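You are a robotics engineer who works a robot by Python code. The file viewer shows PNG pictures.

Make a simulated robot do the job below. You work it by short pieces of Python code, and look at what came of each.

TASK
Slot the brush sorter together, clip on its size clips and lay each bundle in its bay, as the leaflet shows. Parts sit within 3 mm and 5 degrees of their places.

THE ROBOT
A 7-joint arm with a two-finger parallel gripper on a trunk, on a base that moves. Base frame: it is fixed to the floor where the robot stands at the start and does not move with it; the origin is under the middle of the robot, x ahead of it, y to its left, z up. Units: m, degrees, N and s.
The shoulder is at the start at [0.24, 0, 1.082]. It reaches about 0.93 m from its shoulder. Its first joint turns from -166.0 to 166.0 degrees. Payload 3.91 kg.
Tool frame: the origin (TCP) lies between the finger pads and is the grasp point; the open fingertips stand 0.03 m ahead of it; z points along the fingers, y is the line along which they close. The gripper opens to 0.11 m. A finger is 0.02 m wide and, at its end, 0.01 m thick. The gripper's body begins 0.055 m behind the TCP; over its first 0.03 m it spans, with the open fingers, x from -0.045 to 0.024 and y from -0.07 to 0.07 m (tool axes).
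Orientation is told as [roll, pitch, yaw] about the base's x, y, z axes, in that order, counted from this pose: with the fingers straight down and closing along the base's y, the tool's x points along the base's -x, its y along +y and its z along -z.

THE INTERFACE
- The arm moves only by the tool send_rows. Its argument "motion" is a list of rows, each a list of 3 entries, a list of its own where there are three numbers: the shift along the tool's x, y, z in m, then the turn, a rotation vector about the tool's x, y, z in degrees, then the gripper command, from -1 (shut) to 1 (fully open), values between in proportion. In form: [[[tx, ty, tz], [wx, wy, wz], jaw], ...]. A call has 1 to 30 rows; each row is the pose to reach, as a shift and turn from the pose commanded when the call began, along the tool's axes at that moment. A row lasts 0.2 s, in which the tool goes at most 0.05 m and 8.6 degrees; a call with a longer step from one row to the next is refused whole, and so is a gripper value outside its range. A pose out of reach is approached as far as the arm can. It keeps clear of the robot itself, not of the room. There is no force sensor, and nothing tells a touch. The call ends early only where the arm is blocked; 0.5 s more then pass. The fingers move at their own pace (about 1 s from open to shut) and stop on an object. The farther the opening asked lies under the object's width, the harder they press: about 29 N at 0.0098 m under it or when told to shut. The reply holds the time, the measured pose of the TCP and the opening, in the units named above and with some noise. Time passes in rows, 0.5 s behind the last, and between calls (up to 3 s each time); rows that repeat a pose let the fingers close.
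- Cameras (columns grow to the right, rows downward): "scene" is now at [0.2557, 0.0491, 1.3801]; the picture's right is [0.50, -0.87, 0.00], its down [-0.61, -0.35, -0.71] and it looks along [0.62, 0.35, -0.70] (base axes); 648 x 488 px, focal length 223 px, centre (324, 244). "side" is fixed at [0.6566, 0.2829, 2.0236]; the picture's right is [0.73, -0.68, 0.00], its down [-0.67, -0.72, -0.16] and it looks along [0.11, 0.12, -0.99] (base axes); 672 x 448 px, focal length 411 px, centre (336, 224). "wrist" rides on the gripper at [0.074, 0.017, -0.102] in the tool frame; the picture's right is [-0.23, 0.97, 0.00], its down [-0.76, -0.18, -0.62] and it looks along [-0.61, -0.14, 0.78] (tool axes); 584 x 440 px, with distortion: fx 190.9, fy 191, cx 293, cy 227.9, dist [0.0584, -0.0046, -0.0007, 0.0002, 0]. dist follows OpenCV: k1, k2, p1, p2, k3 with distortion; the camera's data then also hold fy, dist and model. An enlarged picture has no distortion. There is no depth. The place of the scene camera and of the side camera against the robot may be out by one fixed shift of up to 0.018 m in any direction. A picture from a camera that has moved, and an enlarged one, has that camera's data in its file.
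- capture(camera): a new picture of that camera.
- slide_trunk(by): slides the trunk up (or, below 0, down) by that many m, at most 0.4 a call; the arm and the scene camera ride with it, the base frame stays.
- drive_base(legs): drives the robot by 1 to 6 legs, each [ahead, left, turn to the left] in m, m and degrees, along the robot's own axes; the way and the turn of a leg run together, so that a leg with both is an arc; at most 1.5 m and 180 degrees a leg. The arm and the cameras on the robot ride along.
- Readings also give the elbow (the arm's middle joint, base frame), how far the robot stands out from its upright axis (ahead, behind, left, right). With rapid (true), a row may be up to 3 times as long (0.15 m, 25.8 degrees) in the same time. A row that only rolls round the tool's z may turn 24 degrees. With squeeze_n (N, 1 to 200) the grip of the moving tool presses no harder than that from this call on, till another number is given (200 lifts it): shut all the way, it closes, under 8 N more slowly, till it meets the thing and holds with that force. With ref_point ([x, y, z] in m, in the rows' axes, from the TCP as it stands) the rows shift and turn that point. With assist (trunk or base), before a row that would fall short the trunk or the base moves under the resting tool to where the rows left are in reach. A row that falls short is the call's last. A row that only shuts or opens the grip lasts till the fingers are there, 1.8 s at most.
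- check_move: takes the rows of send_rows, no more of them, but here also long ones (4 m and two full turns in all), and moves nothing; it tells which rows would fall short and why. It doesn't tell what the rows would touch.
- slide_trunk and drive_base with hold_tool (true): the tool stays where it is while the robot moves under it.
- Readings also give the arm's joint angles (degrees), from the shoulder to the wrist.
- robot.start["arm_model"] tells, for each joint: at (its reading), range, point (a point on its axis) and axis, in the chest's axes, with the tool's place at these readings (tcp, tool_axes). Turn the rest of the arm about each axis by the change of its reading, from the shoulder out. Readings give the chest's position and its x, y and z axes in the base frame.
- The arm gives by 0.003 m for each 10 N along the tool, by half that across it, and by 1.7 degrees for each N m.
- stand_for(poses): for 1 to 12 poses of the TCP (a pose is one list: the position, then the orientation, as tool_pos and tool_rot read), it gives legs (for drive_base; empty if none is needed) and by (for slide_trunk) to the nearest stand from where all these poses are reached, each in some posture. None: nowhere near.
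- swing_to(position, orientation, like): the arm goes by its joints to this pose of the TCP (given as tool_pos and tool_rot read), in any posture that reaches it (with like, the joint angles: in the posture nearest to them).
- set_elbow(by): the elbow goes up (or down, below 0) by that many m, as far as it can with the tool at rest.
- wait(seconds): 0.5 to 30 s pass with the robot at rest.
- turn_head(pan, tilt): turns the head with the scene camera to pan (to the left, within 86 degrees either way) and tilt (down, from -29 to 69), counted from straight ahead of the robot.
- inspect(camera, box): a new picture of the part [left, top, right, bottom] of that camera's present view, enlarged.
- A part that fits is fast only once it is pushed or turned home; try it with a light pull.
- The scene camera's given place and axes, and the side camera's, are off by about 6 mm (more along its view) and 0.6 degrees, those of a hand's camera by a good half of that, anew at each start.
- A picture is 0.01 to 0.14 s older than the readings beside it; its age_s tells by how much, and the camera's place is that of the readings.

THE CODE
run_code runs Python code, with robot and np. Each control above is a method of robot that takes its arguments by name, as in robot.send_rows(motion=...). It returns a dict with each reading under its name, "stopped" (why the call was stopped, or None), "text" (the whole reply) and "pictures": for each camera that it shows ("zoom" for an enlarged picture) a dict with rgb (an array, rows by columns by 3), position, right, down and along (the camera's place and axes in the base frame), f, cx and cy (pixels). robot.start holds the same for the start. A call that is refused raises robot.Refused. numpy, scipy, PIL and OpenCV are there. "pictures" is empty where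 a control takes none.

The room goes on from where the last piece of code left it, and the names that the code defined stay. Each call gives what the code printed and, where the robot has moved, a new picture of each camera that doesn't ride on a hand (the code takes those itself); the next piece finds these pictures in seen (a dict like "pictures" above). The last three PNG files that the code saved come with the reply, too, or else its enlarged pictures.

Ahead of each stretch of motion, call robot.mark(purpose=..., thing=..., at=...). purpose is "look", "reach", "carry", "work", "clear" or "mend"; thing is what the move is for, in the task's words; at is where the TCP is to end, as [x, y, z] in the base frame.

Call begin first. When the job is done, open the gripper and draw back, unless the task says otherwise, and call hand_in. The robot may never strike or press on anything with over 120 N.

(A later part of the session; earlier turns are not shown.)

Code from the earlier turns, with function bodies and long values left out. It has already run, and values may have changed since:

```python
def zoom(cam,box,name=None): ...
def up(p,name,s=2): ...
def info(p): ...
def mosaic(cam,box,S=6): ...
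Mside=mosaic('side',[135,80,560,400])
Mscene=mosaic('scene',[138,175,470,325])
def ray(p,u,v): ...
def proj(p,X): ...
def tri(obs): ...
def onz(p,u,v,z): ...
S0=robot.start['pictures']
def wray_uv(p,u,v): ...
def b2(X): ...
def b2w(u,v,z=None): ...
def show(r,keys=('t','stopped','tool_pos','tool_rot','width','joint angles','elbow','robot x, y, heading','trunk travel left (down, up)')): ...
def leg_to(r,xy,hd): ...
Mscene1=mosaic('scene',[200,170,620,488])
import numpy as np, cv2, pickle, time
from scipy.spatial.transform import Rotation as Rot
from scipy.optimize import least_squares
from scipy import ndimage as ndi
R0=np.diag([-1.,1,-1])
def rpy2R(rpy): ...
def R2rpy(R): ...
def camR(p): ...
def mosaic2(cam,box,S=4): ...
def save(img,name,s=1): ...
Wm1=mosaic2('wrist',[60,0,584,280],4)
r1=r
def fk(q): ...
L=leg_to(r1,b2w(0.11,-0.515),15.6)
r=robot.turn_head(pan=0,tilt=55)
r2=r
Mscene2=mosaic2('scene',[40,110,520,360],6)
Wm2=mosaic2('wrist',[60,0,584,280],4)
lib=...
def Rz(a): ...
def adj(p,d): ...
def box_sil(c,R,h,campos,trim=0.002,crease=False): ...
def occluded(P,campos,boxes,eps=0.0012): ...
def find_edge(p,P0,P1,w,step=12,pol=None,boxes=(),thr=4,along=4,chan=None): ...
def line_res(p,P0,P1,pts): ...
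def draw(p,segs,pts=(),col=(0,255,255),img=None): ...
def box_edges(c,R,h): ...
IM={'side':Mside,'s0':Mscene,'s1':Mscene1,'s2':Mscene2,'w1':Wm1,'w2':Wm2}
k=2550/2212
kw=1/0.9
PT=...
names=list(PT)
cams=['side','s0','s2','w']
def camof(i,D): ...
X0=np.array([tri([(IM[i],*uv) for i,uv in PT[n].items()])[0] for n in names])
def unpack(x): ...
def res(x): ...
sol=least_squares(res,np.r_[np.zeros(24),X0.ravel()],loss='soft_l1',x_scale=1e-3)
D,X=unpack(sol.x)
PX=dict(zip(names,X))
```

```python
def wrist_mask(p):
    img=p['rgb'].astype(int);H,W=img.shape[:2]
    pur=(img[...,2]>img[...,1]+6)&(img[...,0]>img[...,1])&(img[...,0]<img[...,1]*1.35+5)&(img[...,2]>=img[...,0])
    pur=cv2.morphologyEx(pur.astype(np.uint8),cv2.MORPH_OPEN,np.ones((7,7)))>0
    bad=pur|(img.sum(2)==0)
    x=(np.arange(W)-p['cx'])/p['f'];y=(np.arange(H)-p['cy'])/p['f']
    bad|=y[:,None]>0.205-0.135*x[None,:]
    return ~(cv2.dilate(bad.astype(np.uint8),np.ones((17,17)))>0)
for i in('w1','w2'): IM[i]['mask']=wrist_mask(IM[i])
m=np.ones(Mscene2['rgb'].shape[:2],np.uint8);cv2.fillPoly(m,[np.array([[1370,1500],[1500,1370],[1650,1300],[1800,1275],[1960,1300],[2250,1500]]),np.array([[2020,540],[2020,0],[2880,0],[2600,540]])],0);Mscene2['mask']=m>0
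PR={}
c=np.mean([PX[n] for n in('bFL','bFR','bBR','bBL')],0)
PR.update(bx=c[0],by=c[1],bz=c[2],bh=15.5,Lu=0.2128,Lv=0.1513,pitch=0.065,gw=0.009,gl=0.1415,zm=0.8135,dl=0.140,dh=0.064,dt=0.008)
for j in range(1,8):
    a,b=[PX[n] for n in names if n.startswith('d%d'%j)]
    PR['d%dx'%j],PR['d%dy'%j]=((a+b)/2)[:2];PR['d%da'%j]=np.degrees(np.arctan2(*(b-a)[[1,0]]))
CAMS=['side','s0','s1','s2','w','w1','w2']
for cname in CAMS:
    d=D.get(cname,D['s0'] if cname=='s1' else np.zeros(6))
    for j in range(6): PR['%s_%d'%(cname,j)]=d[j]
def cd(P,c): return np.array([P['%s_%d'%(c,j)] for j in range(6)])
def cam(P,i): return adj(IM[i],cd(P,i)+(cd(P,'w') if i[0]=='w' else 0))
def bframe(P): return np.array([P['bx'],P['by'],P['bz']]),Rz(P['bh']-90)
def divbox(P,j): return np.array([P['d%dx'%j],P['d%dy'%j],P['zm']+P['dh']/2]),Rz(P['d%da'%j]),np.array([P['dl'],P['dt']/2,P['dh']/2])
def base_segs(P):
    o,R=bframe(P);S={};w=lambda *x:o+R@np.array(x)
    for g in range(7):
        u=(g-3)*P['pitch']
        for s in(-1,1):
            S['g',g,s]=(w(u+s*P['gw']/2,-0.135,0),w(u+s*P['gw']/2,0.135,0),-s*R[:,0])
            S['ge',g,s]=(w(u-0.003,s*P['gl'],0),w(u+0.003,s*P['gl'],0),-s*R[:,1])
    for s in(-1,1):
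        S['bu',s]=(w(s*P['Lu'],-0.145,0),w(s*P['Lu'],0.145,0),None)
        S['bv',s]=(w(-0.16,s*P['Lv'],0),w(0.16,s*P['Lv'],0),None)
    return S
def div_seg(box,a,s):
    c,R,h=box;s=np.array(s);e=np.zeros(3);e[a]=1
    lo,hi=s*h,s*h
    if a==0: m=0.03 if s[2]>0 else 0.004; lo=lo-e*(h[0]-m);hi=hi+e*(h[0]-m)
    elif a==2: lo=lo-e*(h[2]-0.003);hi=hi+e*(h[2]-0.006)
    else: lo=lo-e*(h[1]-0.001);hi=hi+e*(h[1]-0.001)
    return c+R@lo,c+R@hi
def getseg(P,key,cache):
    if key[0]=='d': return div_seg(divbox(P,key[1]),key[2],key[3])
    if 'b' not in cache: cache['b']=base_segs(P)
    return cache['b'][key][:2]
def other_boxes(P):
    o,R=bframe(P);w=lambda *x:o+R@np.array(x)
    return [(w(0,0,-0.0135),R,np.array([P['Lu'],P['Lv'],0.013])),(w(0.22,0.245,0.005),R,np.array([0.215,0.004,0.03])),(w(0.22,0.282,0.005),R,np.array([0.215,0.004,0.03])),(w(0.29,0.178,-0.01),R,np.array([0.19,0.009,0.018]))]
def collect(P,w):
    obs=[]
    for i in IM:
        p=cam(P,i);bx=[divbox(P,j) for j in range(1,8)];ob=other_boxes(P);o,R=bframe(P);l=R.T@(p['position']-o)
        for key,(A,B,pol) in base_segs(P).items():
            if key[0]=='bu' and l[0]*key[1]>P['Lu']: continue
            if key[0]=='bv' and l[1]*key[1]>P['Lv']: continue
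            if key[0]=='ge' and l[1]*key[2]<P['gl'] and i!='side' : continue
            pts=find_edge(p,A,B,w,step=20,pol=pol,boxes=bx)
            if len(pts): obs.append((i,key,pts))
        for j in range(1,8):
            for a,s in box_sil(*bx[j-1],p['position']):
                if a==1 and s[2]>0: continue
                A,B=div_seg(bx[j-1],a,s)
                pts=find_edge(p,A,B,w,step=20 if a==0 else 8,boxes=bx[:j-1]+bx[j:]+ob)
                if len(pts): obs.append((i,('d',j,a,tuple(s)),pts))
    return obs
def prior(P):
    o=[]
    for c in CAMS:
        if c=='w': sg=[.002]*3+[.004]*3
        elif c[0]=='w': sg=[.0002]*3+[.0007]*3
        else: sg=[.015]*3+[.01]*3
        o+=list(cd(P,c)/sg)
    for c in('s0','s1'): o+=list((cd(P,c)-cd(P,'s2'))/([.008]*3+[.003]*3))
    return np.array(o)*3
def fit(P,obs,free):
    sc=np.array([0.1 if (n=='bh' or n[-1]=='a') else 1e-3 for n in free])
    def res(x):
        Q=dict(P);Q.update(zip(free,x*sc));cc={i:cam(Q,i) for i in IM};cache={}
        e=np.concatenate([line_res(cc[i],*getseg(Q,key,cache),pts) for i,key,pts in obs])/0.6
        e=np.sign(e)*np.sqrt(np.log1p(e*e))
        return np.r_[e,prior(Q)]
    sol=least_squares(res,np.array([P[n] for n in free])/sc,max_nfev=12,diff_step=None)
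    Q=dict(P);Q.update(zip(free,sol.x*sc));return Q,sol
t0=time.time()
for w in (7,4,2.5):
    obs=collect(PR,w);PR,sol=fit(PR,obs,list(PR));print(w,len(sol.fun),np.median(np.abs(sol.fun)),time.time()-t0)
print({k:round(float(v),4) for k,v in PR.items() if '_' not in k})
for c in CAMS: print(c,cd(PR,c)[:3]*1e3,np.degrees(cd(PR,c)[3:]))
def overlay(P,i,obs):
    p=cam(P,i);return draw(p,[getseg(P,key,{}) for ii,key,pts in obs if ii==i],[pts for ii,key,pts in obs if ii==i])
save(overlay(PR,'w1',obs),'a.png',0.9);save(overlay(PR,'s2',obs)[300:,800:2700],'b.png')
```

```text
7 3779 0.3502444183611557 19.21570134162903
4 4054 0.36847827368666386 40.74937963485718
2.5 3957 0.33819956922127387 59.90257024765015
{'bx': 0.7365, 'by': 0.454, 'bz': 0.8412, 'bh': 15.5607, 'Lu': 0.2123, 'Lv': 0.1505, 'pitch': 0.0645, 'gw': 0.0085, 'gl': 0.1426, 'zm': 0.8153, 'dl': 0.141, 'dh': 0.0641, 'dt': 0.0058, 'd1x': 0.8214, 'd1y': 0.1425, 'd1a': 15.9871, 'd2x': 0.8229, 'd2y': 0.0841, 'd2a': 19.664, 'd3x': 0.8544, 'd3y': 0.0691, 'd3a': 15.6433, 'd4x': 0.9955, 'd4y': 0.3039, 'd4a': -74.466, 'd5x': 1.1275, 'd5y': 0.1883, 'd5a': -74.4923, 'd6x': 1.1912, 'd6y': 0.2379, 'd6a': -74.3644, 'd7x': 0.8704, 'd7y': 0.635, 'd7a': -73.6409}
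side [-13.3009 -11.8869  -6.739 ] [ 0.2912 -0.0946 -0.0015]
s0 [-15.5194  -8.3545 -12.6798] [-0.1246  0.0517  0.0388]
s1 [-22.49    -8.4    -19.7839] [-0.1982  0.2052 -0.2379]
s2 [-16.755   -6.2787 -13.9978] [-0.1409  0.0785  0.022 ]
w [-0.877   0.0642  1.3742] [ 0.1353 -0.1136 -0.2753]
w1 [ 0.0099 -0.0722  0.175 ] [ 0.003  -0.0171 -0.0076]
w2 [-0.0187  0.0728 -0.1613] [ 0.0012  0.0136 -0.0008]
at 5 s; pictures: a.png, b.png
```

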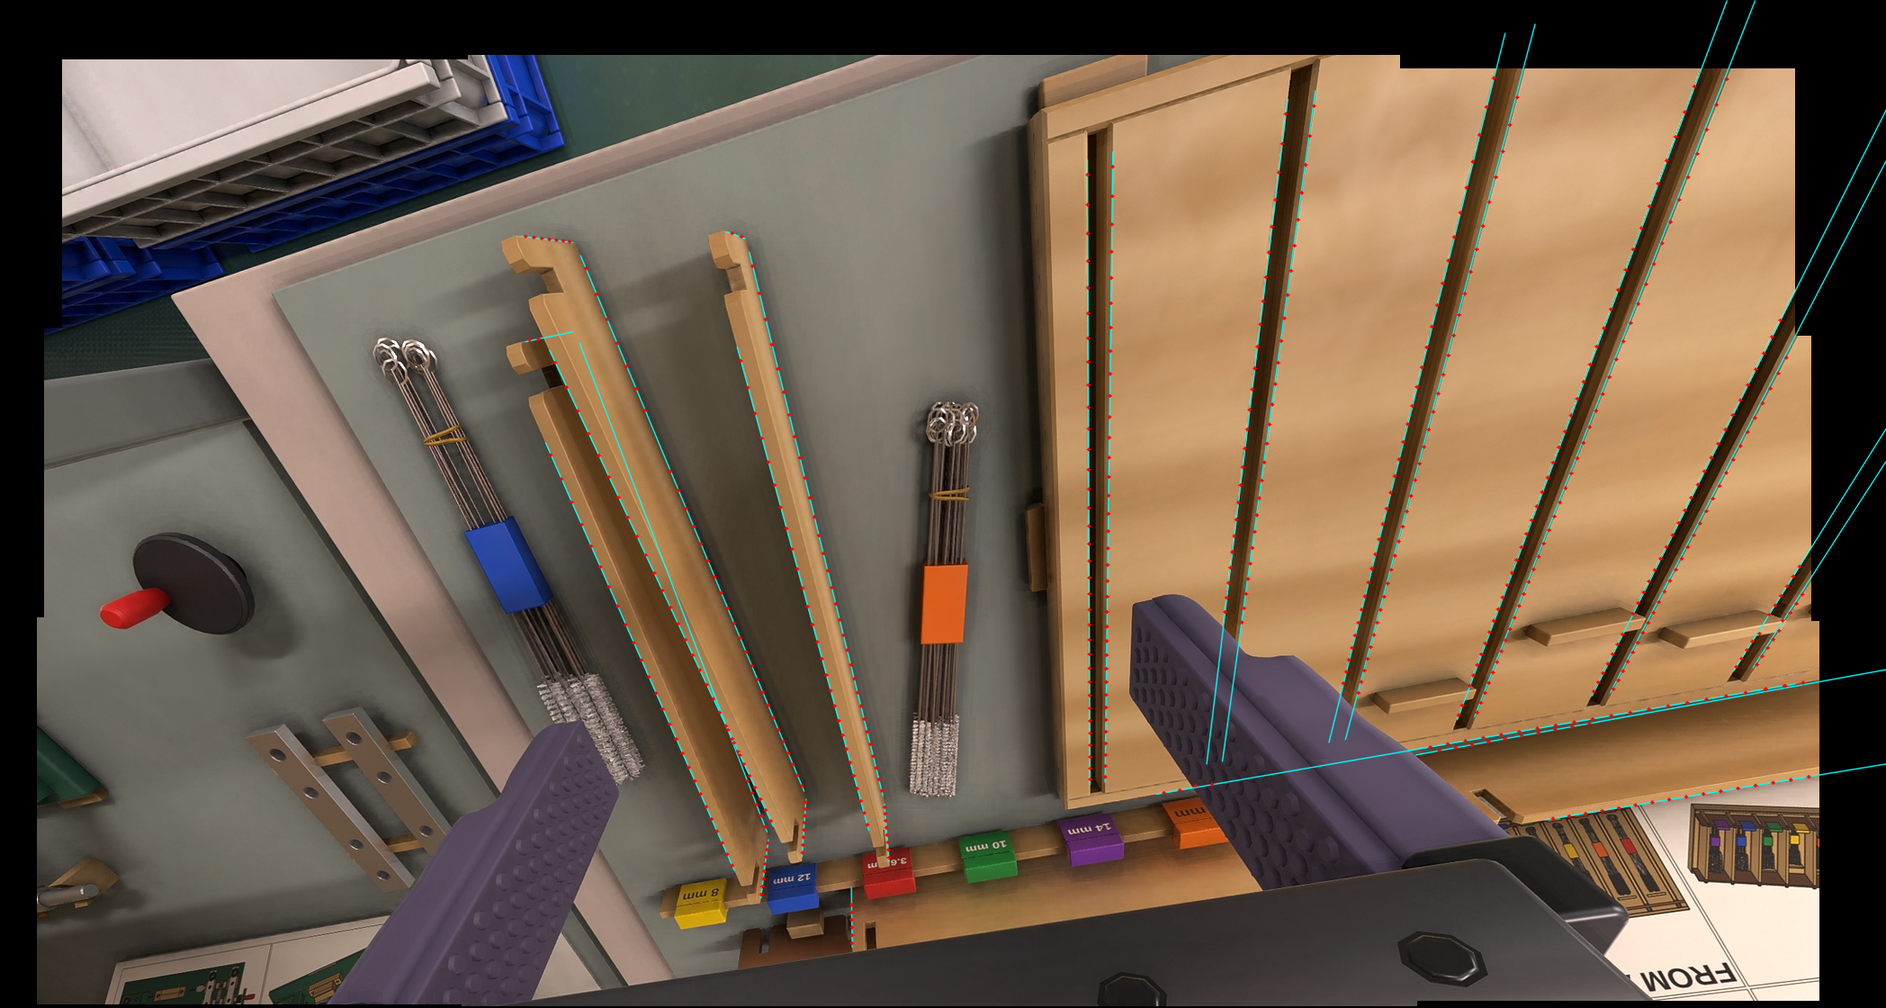

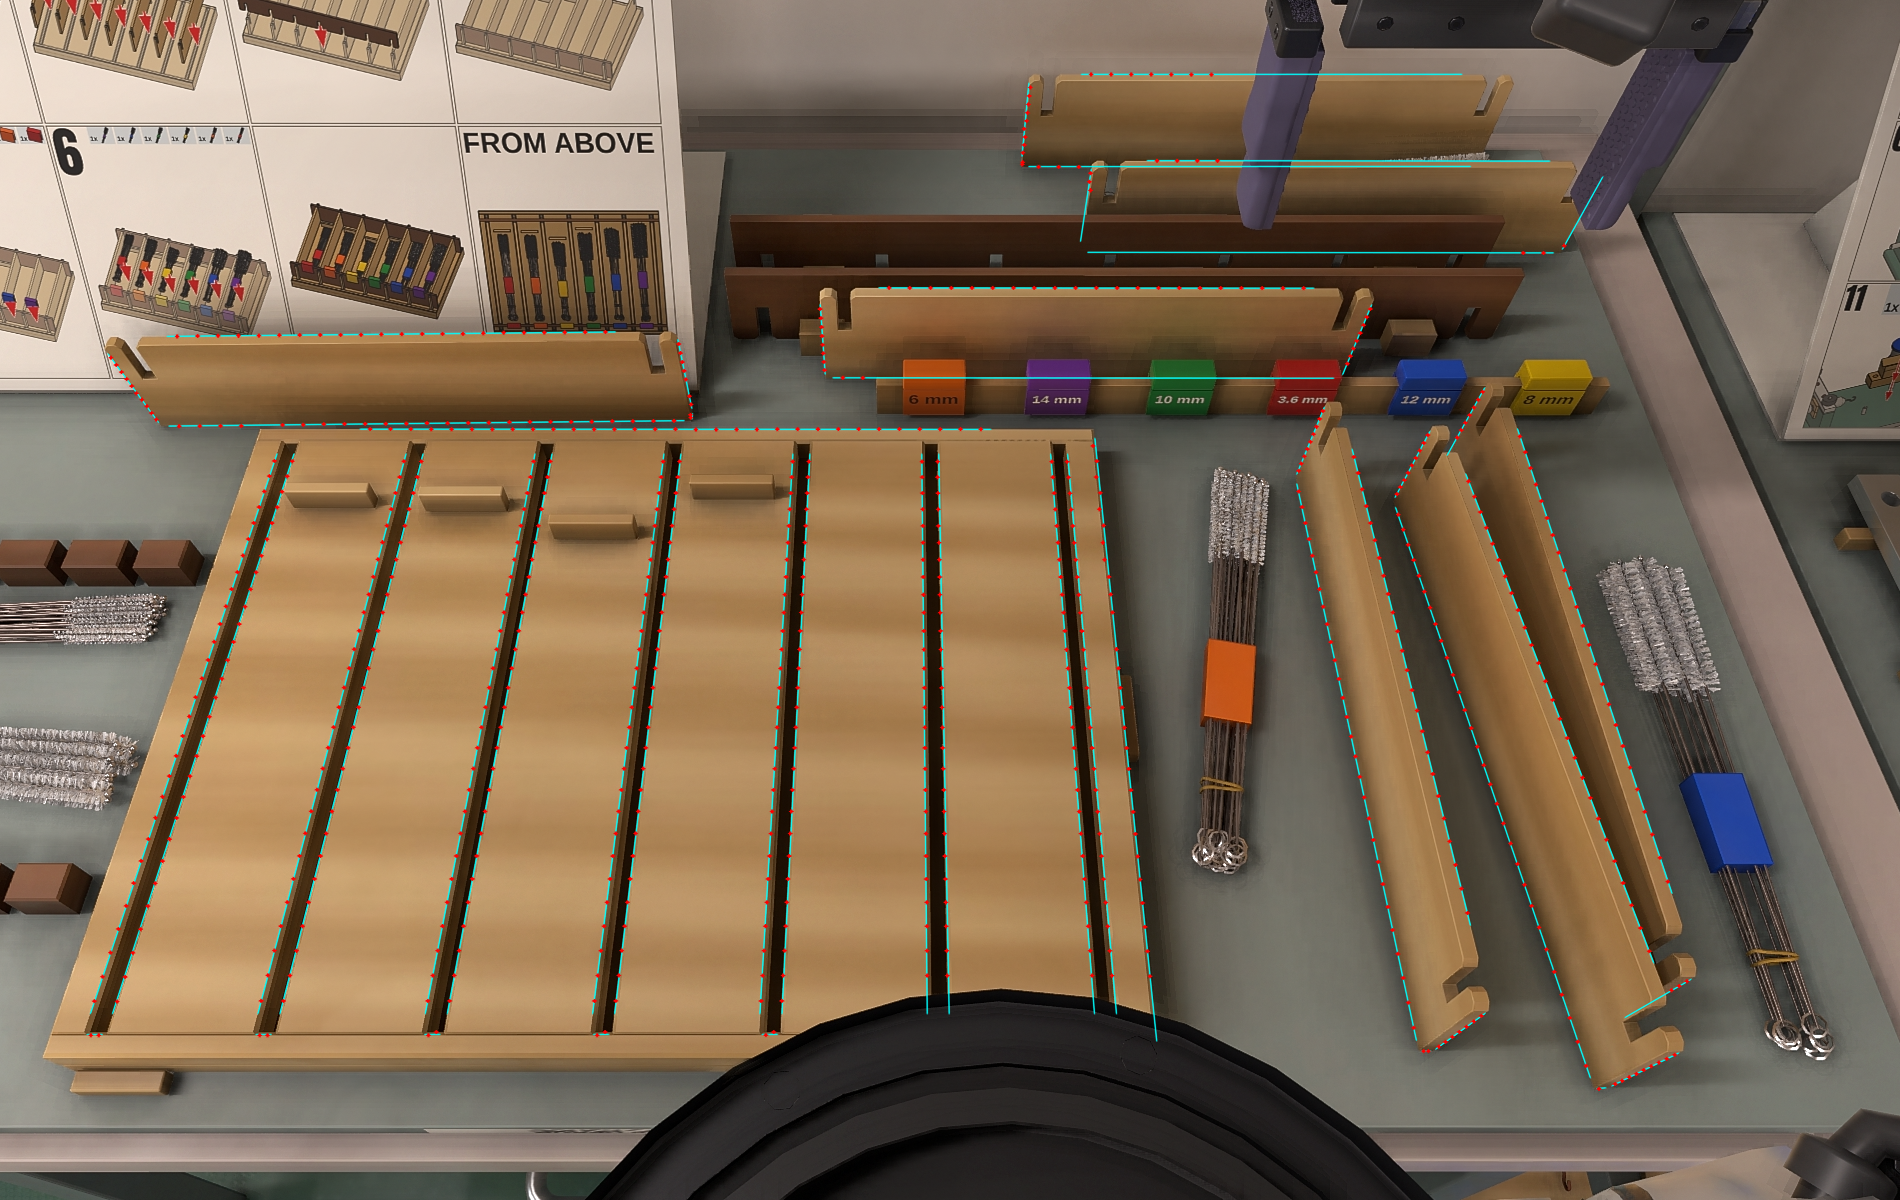

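```python
def tob(X,P=None):
    o,R=bframe(P or PR);return (np.asarray(X)-o)@R
def fromb(x,P=None):
    o,R=bframe(P or PR);return o+np.asarray(x)@R.T
for j in range(1,8): print(j,tob(divbox(PR,j)[0]),PR['d%da'%j]-PR['bh'])
def rectify(p,o,e1,e2,r1,r2,res=0.00025):
    a=np.arange(r1[0],r1[1],res)+res/2;b=np.arange(r2[1],r2[0],-res)-res/2
    X=o+a[None,:,None]*e1+b[:,None,None]*e2
    uv=proj(p,X)-.5
    return cv2.remap(p['rgb'],uv[...,0].astype(np.float32),uv[...,1].astype(np.float32),cv2.INTER_CUBIC)
def grid(img,r1,r2,res,st=0.01,col=(0,255,255)):
    img=img.copy();ov=img.copy()
    for a in np.arange(np.ceil(r1[0]/st),r1[1]/st)*st:
        x=int(round((a-r1[0])/res-.5));cv2.line(ov,(x,0),(x,img.shape[0]),col,1);cv2.putText(img,'%d'%round(a*1e3),(x+2,12),0,0.4,col,1);cv2.putText(ov,'%d'%round(a*1e3),(x+2,12),0,0.4,col,1)
    for b in np.arange(np.ceil(r2[0]/st),r2[1]/st)*st:
        y=int(round((r2[1]-b)/res-.5));cv2.line(ov,(0,y),(img.shape[1],y),col,1);cv2.putText(img,'%d'%round(b*1e3),(2,y-2),0,0.4,col,1);cv2.putText(ov,'%d'%round(b*1e3),(2,y-2),0,0.4,col,1)
    return cv2.addWeighted(img,0.65,ov,0.35,0)
def rg(p,o,e1,e2,r1,r2,res=0.00025,st=0.01): return grid(rectify(p,o,e1,e2,r1,r2,res),r1,r2,res,st)
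o,R=bframe(PR)
w2=cam(PR,'w2');w1=cam(PR,'w1')
# groove wall seen face-on: plane u = left wall of groove 6
print(tob(w2['position']))
im=rg(w2,fromb([2*PR['pitch']-PR['gw']/2,0,0]),R[:,1],R[:,2],(0.06,0.16),(-0.04,0.01),0.0001,0.005)
Tp=np.array(r2['tool_pos']);TR=rpy2R(r2['tool_rot'])
im2=rg(w2,Tp+TR[:,0]*0.01,TR[:,1],-TR[:,2],(0.04,0.09),(-0.04,0.06),0.0001,0.005)
im3=rg(w2,Tp+TR[:,1]*0.055,TR[:,0],-TR[:,2],(-0.025,0.025),(-0.04,0.06),0.0001,0.005)
im4=rg(w2,Tp-TR[:,1]*0.055,TR[:,0],-TR[:,2],(-0.025,0.025),(-0.04,0.06),0.0001,0.005)
save(im,'a.png');save(np.hstack([im2,im3,im4]),'b.png')
for nm,ob in dict(leafTR={'side':(1348*k,129*k),'s2':(1454,46)},leafBL=PT['leafBL'],leafBR={'side':(1156*k,540*k),'s2':(1380+119,690),'w2':(1489*kw,538*kw)},
   tBR={'side':(2175*k,711*k),'s0':(1822,155)}).items():
    X,e=tri([(cam(PR,i),*uv) for i,uv in ob.items()]);print(nm,tob(X),e)
pz=zoom('wrist',[340,120,437,193]);save(pz,'c.png',2)
```

```text
1 [ 0.3228 -0.0017  0.0061] 0.4264029767376325
2 [ 0.3795 -0.0159  0.0061] 4.103356423448055
3 [0.4024 0.0104 0.0061] 0.08262271409019206
4 [0.214  0.2093 0.0061] -90.02662947502346
5 [0.3608 0.3054 0.0061] -90.05299161560376
6 [0.3302 0.3801 0.0061] -89.92505625173334
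7 [-0.1385  0.1776  0.0061] -89.20151935951282
[0.2894 0.027  0.3258]
leafTR [0.0049 0.3457 0.2408] [0.0001 0.0001]
leafBL [-0.4182  0.193  -0.0201] [0.0008 0.0006 0.0005]
leafBR [ 0.0053  0.1947 -0.0224] [0.0006 0.0001 0.0005]
tBR [ 0.566   0.4245 -0.0419] [0.0008 0.0008]
at 5 s; pictures: a.png, b.png, c.png
```

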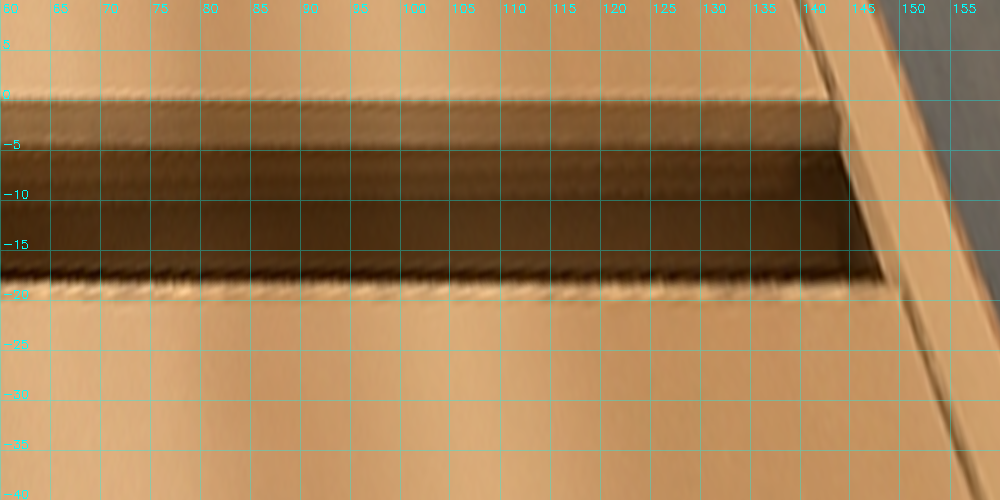

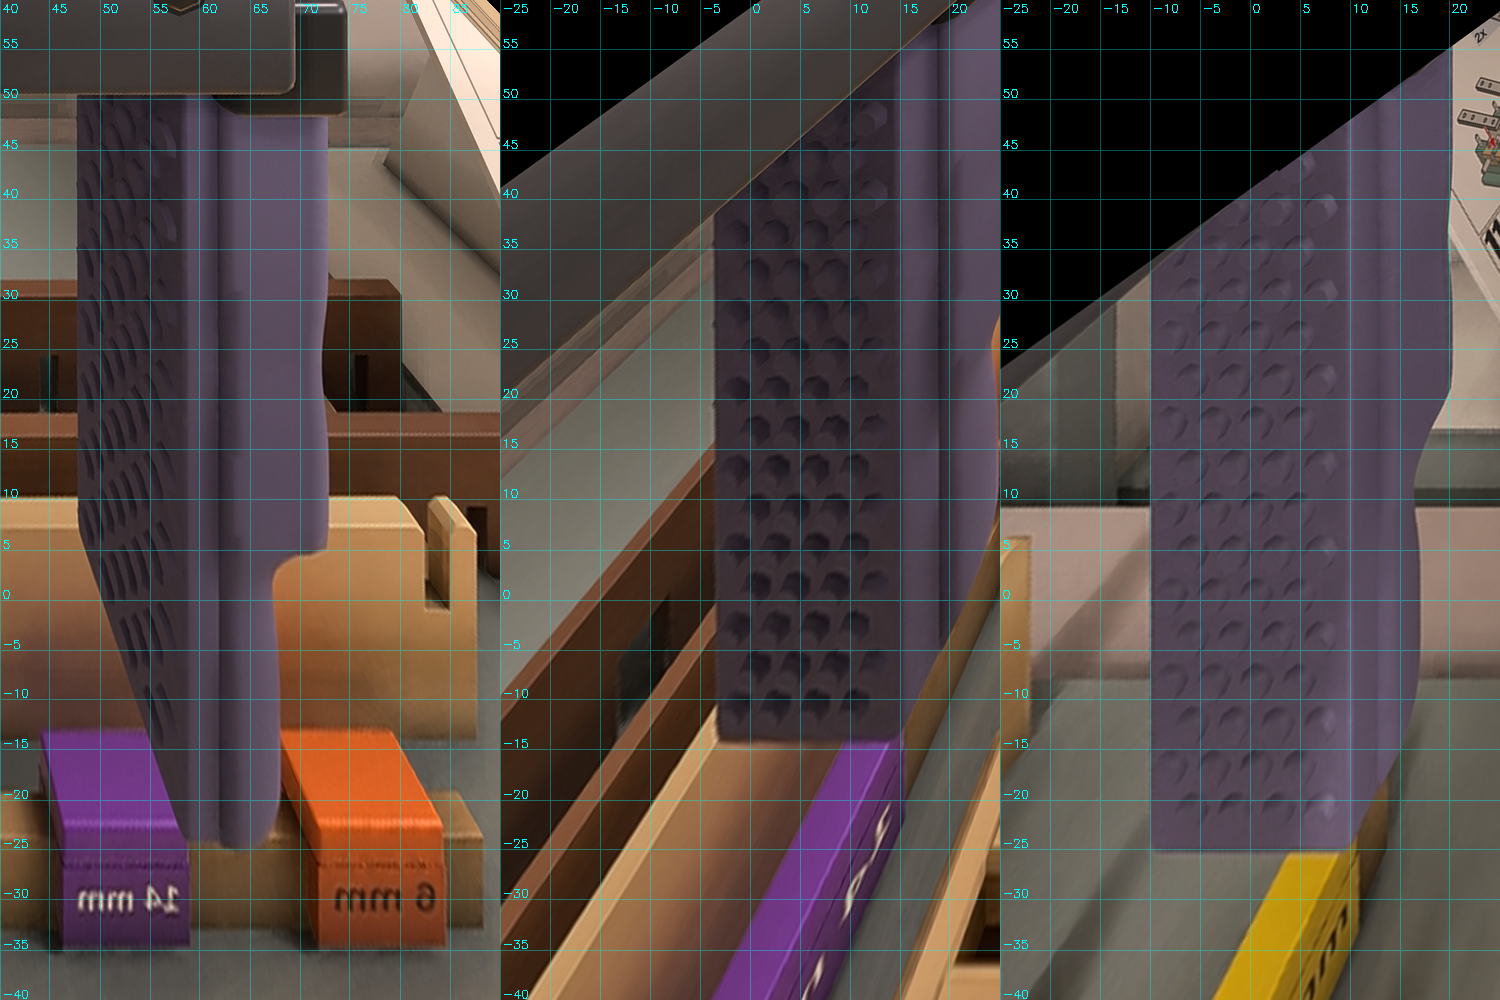

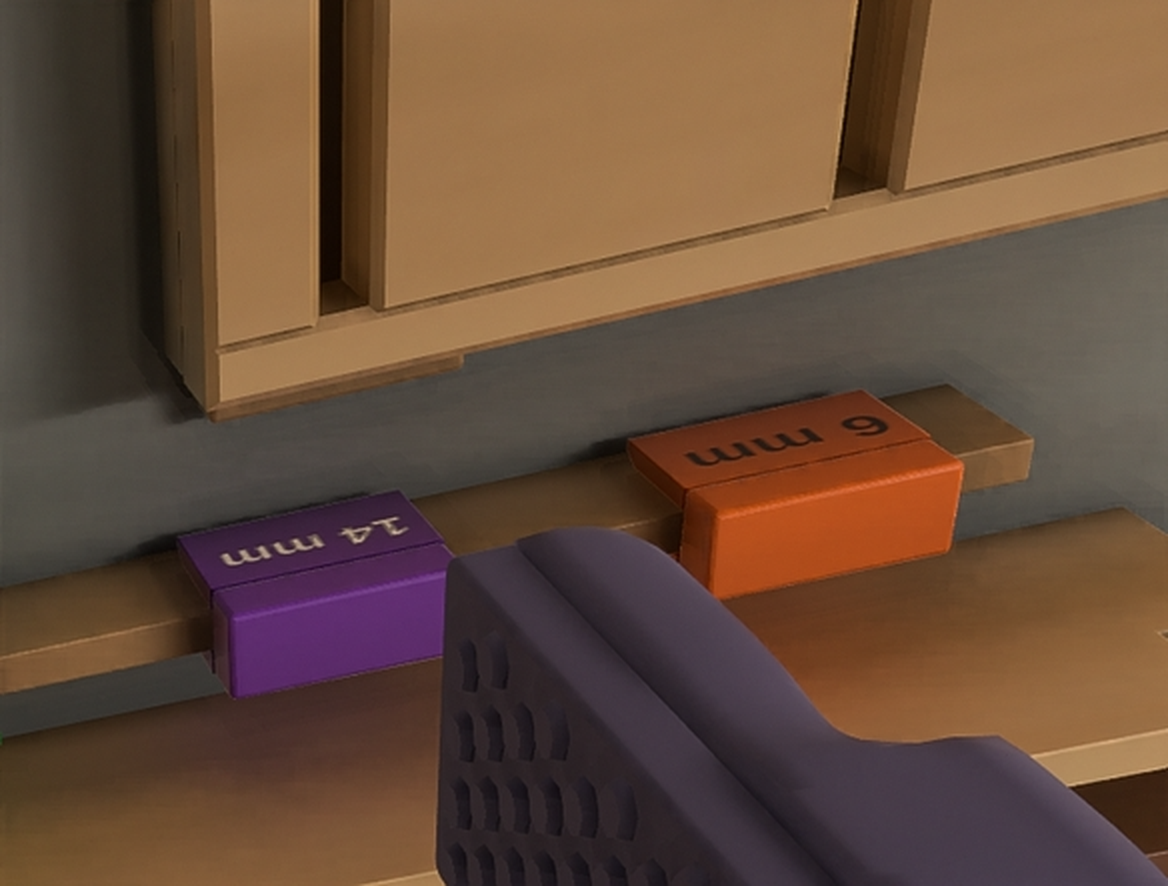

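```python
s2=cam(PR,'s2');sd=cam(PR,'side');s0=cam(PR,'s0')
print('skirting foot',tob(onz(s2,150,992,0)))
sw=zoom('scene',[85,0,193,81]);save(sw,'a.png',1)
save(S0['scene']['rgb'][45:100,225:275],'b.png',10)
# front views of the rails and clips, and plan view
o,R=bframe(PR)
for nm,ob in dict(r1L={'side':(1225*k,467*k),'s0':(1089,114),'s2':(1380+145,568),'w2':(1492*kw,667*kw)},r1R={'side':(1887*k,855*k),'s0':(1698,201),'s2':(1380+943,568),'w2':(657*kw,824*kw)},
  r2L={'side':(1262*k,408*k),'s0':(1103,85),'s2':(1380+151,516),'w2':(1465*kw,740*kw)},r2R={'side':(1921*k,792*k),'s0':(1693,163),'s2':(1380+924,516),'w2':(683*kw,872*kw)},
  cOL={'side':(1323*k,631*k),'s0':(1201,190),'s2':(1380+323,659),'w2':(1281*kw,600*kw)},cYR={'side':(1875*k,961*k),'s0':(1736,266),'s2':(1380+1007,660)}).items():
    X,e=tri([(cam(PR,i),*uv) for i,uv in ob.items()]);print(nm,tob(X),e)
s0full=adj(S0['scene'],cd(PR,'s0'));swc=adj(sw,cd(PR,'s2'))
```

```text
skirting foot [-1.6538  0.427  -0.8412]
r1L [0.0208 0.2391 0.0241] [0.0001 0.0006 0.0008 0.0008]
r1R [0.4454 0.2413 0.0215] [0.0011 0.0012 0.0012 0.0008]
r2L [0.0208 0.2799 0.0241] [0.0003 0.0007 0.0004 0.0001]
r2R [0.4436 0.2796 0.0244] [0.0014 0.0008 0.0006 0.0019]
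cOL [0.1152 0.1903 0.0075] [0.0011 0.0011 0.0006 0.0003]
cYR [0.4698 0.1893 0.0089] [0.0002 0.0001 0.0001]
at 5 s; pictures: a.png, b.png
```

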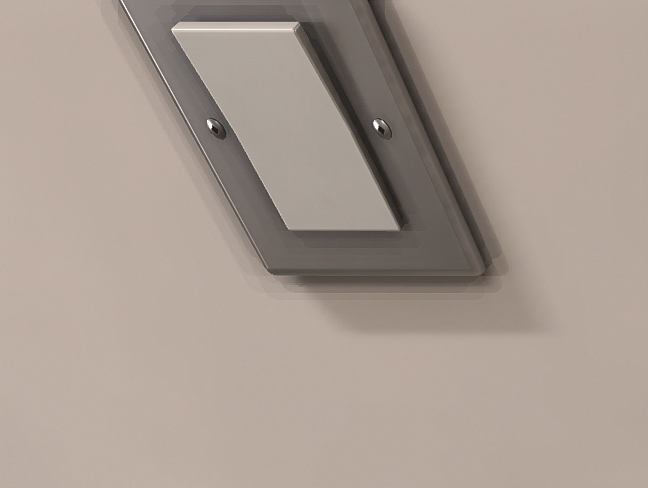

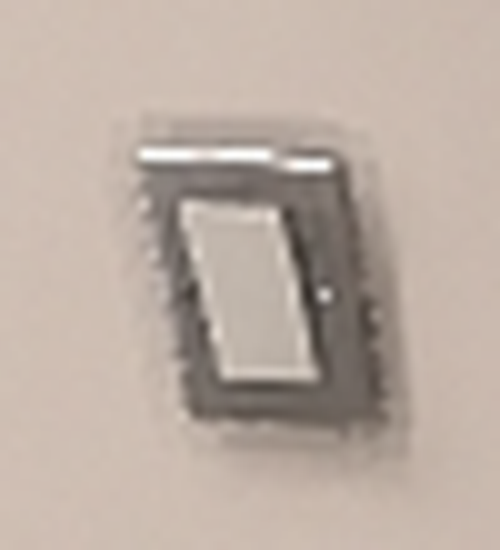

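```python
for a,b in [((381,128),(32.5,29.5)),((268,272),(19,41.8)),((480,275),(37.8,42.2)),((289,229),(22.2,38)),((399,230),(32,38)),((172,28),(18,20.5))]:
    X,e=tri([(swc,*a),(s0full,225+b[0],45+b[1])]);print(tob(X),e)
ims=[rg(s0,fromb([0,0.2093-0.003,0]),R[:,0],R[:,2],(0.30,0.48),(-0.035,0.045),0.00015,0.005),
     rg(s0,fromb([0,0.2345,0]),R[:,0],R[:,2],(0.30,0.48),(-0.035,0.045),0.00015,0.005)]
save(np.vstack(ims),'a.png')
ims=[rg(s0,fromb([0,0.176,0]),R[:,0],R[:,2],(0.30,0.48),(-0.035,0.02),0.00015,0.005),
     rg(s2,fromb([0,0.176,0]),R[:,0],R[:,2],(0.30,0.48),(-0.035,0.02),0.00015,0.005),
     rg(sd,fromb([0,0,0.008]),R[:,0],R[:,1],(0.30,0.48),(0.16,0.215),0.00015,0.005)]
save(np.vstack(ims),'b.png')
```

```text
[-0.2858  0.4406  0.4079] [0.0006 0.0006]
[-0.3625  0.447   0.3634] [0.0004 0.0004]
[-0.2555  0.4087  0.3723] [0.0002 0.0002]
[-0.3373  0.4358  0.3793] [0.0004 0.0004]
[-0.2765  0.4055  0.386 ] [0.0002 0.0002]
[-0.3268  0.4127  0.4381] [0.0004 0.0004]
at 5 s; pictures: a.png, b.png
```

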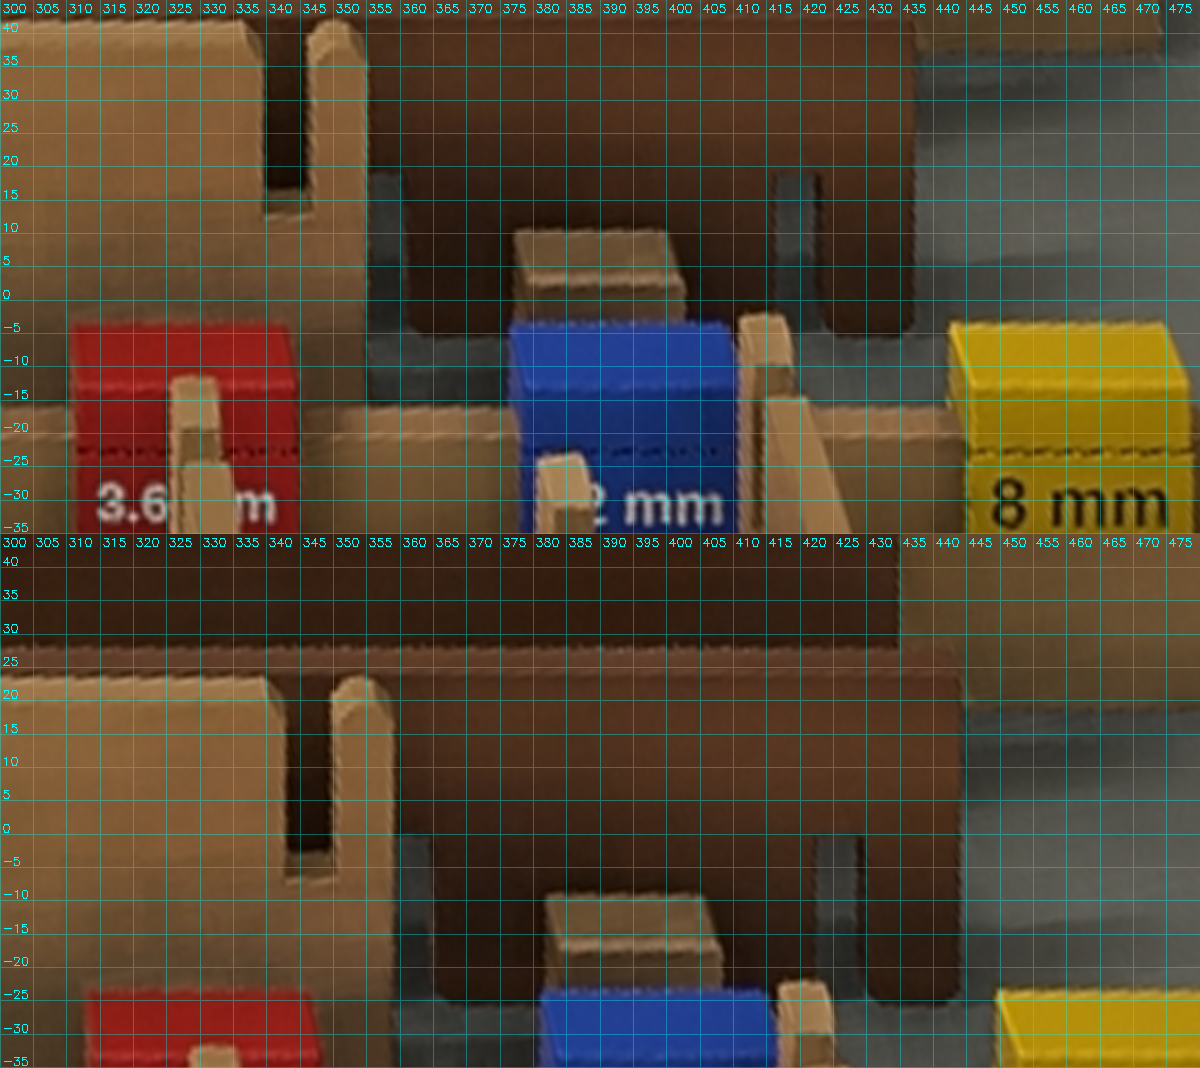

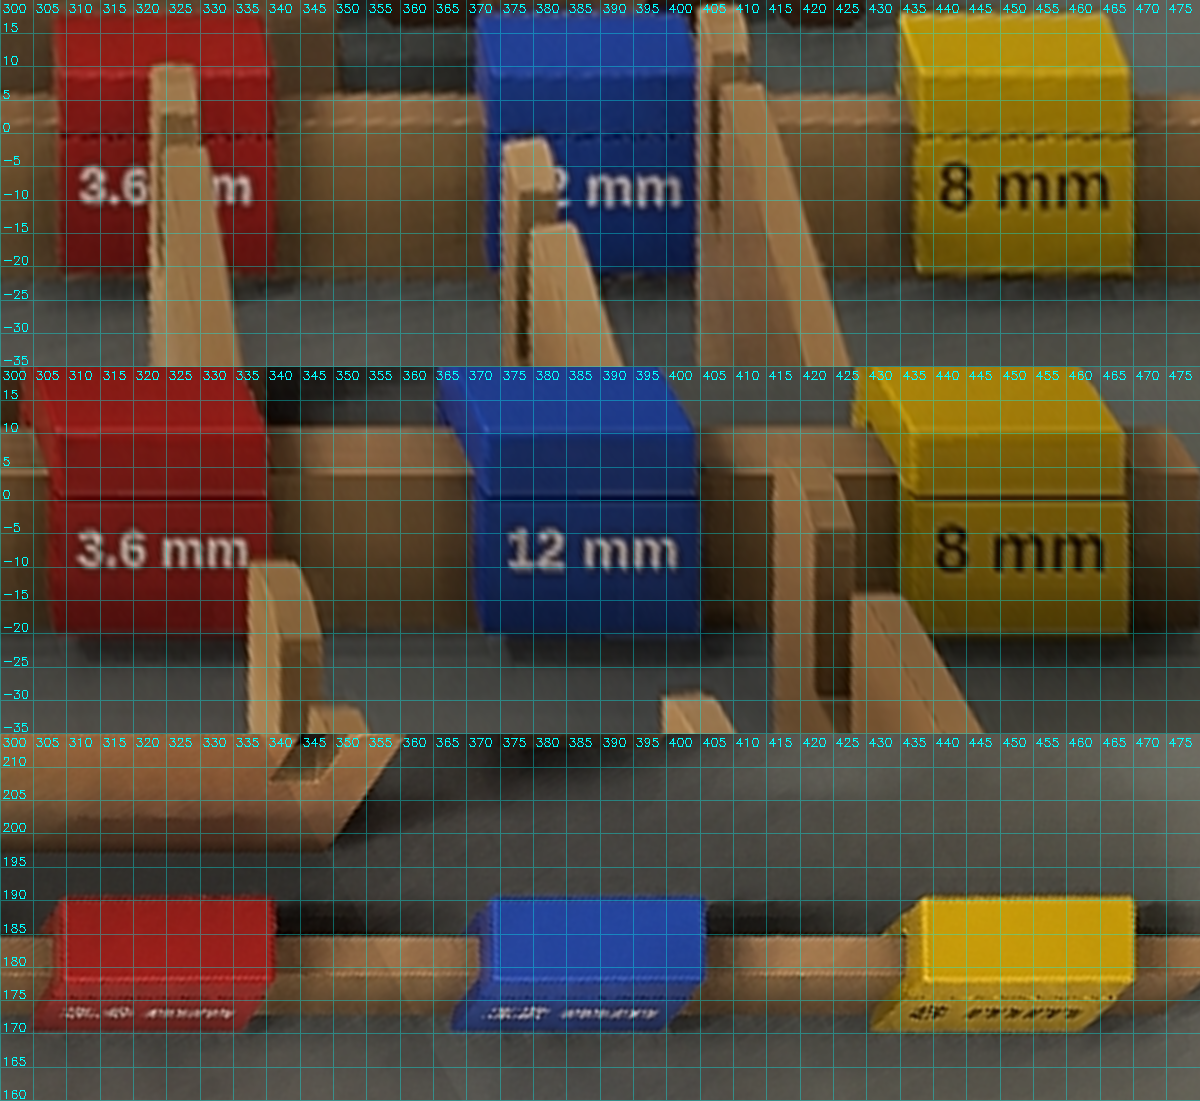

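```python
lib=r'''
from scipy.spatial.transform import Slerp
ST={}
def setmeas(r):
    ST['r']=r;ST['p']=np.array(r['tool_pos'],float);ST['R']=rpy2R(r['tool_rot']);ST['w']=r['width']
def jaw(w): return float(np.clip(w/0.055-1,-1,1))
def Ryaw(yaw): return Rz(yaw)@R0
def rounded(pts,rad):
    pts=[np.array(p,float) for p in pts];out=[pts[0]]
    rad=np.broadcast_to(rad,(max(len(pts)-2,1),))
    for i in range(1,len(pts)-1):
        a,b,c=pts[i-1:i+2];la,lc=np.linalg.norm(b-a),np.linalg.norm(c-b)
        ra=min(rad[i-1],la*(1 if i==1 else .5));rc=min(rad[i-1],lc*(1 if i==len(pts)-2 else .5))
        A=b+(a-b)*ra/la;C=b+(c-b)*rc/lc
        for t in np.linspace(0,1,21): out.append((1-t)**2*A+2*t*(1-t)*b+t*t*C)
    out.append(pts[-1]);out=np.array(out)
    s=np.r_[0,np.cumsum(np.linalg.norm(np.diff(out,axis=0),axis=1))]
    return out,s
def plan(p0,Ra,pts,Rb,rad=0.05,rot=(0,1),w0=None,w1=None,wspan=(0,1),vmax=0.046,v0=0.015,v1=0.008,acc=0.016,wmax=8.0):
    """poses along a rounded polyline; the turn runs over the part 'rot' of the way"""
    P,s=rounded([p0]+list(pts),rad);L=max(s[-1],1e-6)
    rv=Rot.from_matrix(Rb@Ra.T).as_rotvec();ang=np.degrees(np.linalg.norm(rv))
    g=np.linspace(0,L,800);f=np.clip((g/L-rot[0])/(rot[1]-rot[0]),0,1);f=0.5*f+0.5*(f*f*(3-2*f))
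    v=np.minimum(vmax,np.minimum(np.sqrt(v0**2+2*acc*g),np.sqrt(v1**2+2*acc*(L-g))))
    v=np.minimum(v,wmax/np.maximum(np.gradient(f*ang,g),1e-9))
    T=np.r_[0,np.cumsum(np.diff(g)/(0.5*(v[1:]+v[:-1])))];n=max(1,int(np.ceil(T[-1])))
    out=[]
    for t in np.arange(1,n+1)*T[-1]/n:
        d=np.interp(t,T,g);pos=np.array([np.interp(d,s,P[:,i]) for i in range(3)])
        R=Rot.from_rotvec(rv*np.interp(d,g,f)).as_matrix()@Ra
        a=np.clip((d/L-wspan[0])/max(wspan[1]-wspan[0],1e-6),0,1)
        out.append((pos,R,w1 if w0 is None else w0+(w1-w0)*a))
    return out
def rows_of(poses,p0,Ra):
    return [[[float(x) for x in Ra.T@(p-p0)],[float(x) for x in Rot.from_matrix(Ra.T@R).as_rotvec(degrees=True)],jaw(w)] for p,R,w in poses]
def send(poses,p0,Ra,check=False,**kw):
    if check:
        t=robot.check_move(motion=rows_of(poses[:30],p0,Ra))['text'];print(t);return t
    while poses:
        part,poses=poses[:30],poses[30:]
        r=robot.send_rows(motion=rows_of(part,p0,Ra),**kw);setmeas(r)
        p0,Ra=part[-1][:2];ST['cp'],ST['cR'],ST['cw']=part[-1]
        if r['stopped']: print('STOPPED',r['stopped'],r['text']);break
    e=tob(ST['p'])-tob(ST['cp']);er=Rot.from_matrix(ST['R']@ST['cR'].T).as_rotvec(degrees=True)@bframe(PR)[1]
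    print('t',r['t'],'tcp',tob(ST['p']),'rot',r['tool_rot'],'w',r['width'],'err mm',(e*1e3).round(1),'deg',er.round(2),'q',r['joint angles'],'elb',tob(r['elbow']).round(2),'trunk',r['trunk travel left (down, up)'][1])
    return r
def mark(purpose,thing,at): robot.mark(purpose=purpose,thing=thing,at=[float(x) for x in at])
'''
exec(lib);open('lib3.py','w').write(lib)
setmeas(r2)
c,Rd,h=divbox(PR,1)
top=c+[0,0,h[2]]
hov=top+[0,0,0.06]
ps=plan(ST['p'],ST['R'],[hov+[0,0,0.04],hov],Ryaw(PR['d1a']),w0=0.11,w1=0.03,wspan=(0,0.7))
print(len(ps));send(ps,ST['p'],ST['R'],check=True)
mark('reach','first divider',top)
r=send(ps,ST['p'],ST['R'])
Wm3=mosaic2('wrist',[130,0,500,280],4);save(Wm3,'a.png')
```

```text
6
every row is in reach
t 6.5 tcp [ 0.3225 -0.0002  0.099 ] rot [-0.1, -0.2, 16.0] w 0.0296 err mm [-0.3  1.5  0.9] deg [ 0.2  -0.1   0.01] q [102.6, 98.6, -81.9, 134.4, -78.4, 89.5, -148.0] elb [ 0.49 -0.33  0.29] trunk 0.085
at 7 s; pictures: scene, side, a.png
```

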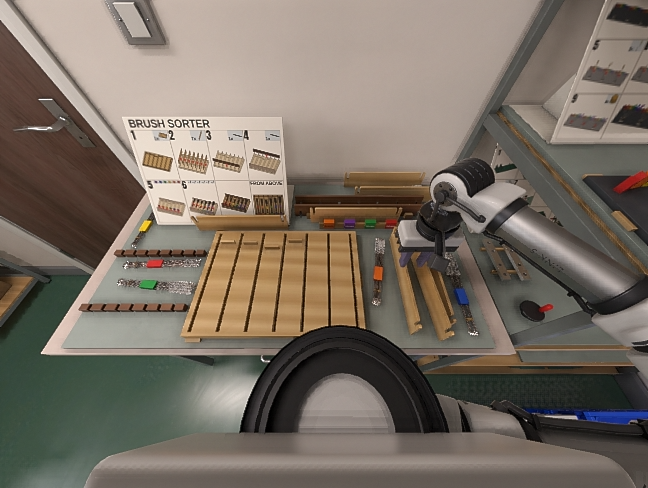

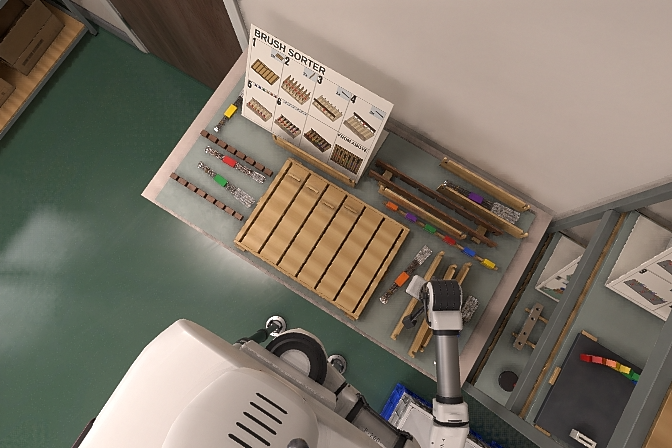

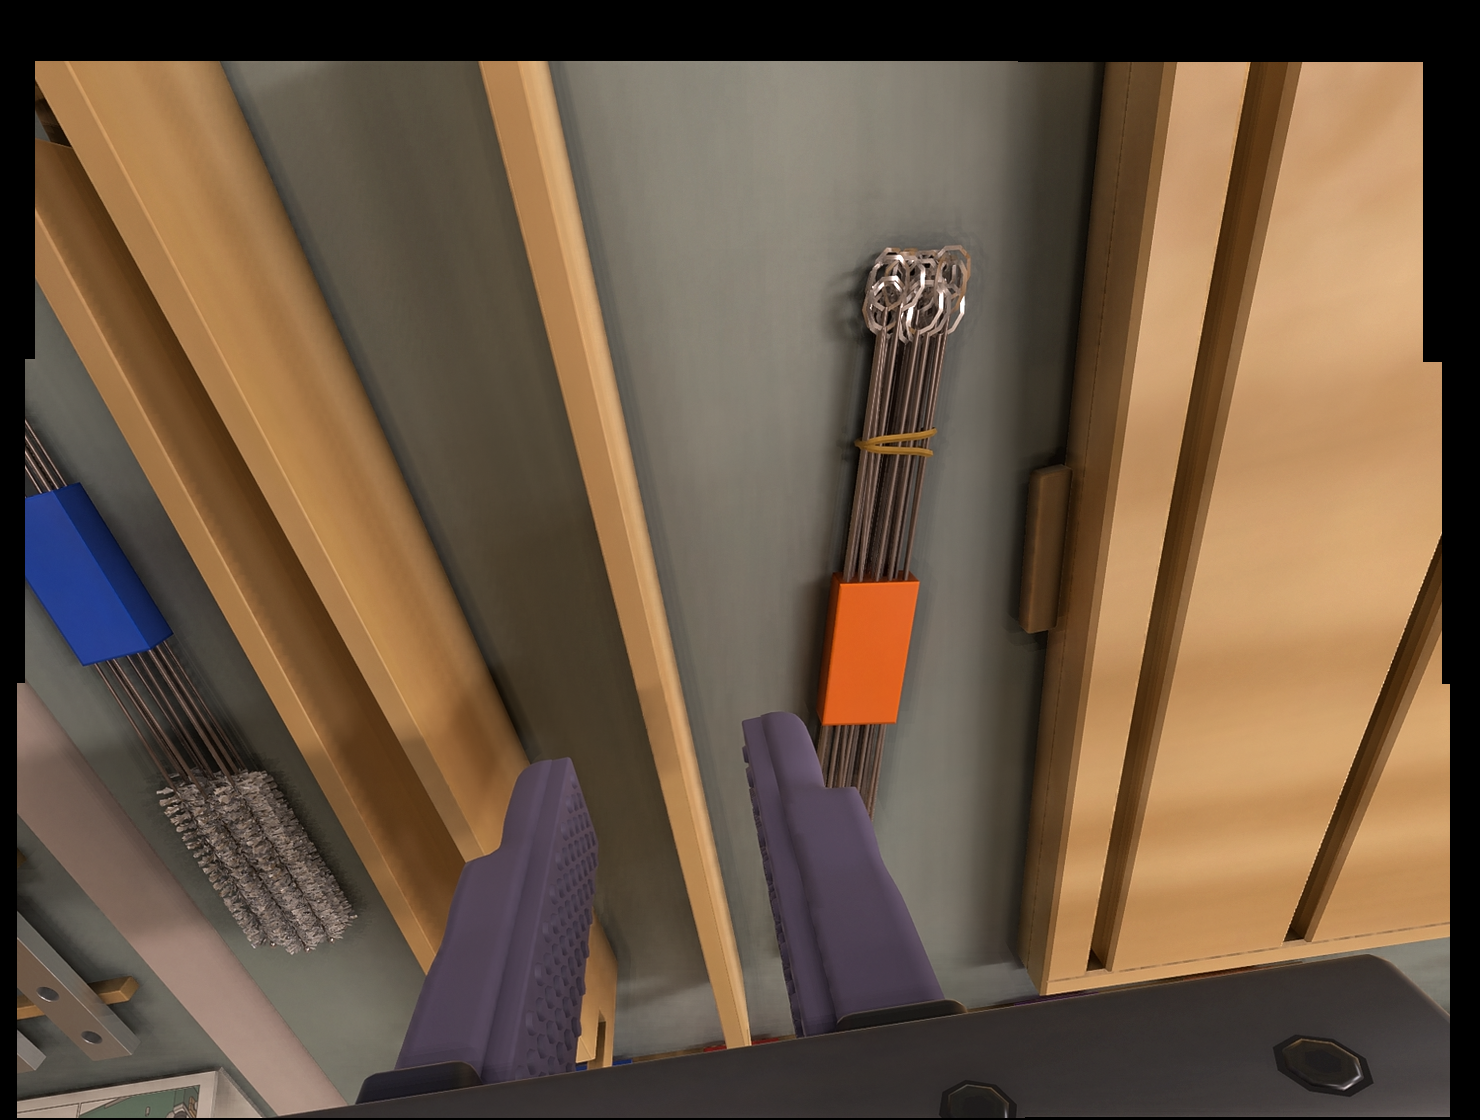

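```python
# nominal hand-eye from the readings
def he_of(p,r):
    Tp=np.array(r['tool_pos']);TR=rpy2R(r['tool_rot']);return TR.T@(p['position']-Tp),TR.T@camR(p)
hs=[he_of(S0['wrist'],robot.start),he_of(Wm1,r1),he_of(Wm2,r2),he_of(Wm3,ST['r'])]
for t,Rr in hs: print(t,Rot.from_matrix(Rr).as_rotvec(degrees=True))
HEt=np.mean([h[0] for h in hs],0);HER=Rot.from_matrix([h[1] for h in hs]).mean().as_matrix()
def intool(p,d):
    q=dict(p);q['position']=HEt;q['right'],q['down'],q['along']=HER.T;return adj(q,d)
ex,ey,ez=np.eye(3)
a=intool(Wm2,cd(PR,'w'));b=intool(Wm3,cd(PR,'w'));print(a['position'])
ims=[rg(a,ex*0.0095,ey,-ez,(-0.075,-0.045),(-0.03,0.03),0.00008,0.005),rg(b,ex*0.0095,ey,-ez,(-0.035,0.035),(-0.03,0.03),0.00008,0.005),rg(a,ex*0.0095,ey,-ez,(0.045,0.075),(-0.03,0.03),0.00008,0.005)]
save(np.hstack(ims),'a.png')
```

```text
[ 0.0747  0.017  -0.1038] [-27.339 -34.498  98.766]
[ 0.0721  0.0161 -0.1034] [-27.5407 -34.3791  98.844 ]
[ 0.0704  0.0167 -0.1038] [-27.4759 -34.4721  98.856 ]
[ 0.0735  0.017  -0.1018] [-27.4149 -34.5772  98.7381]
[ 0.072   0.0156 -0.1022]
at 7 s; pictures: a.png
```

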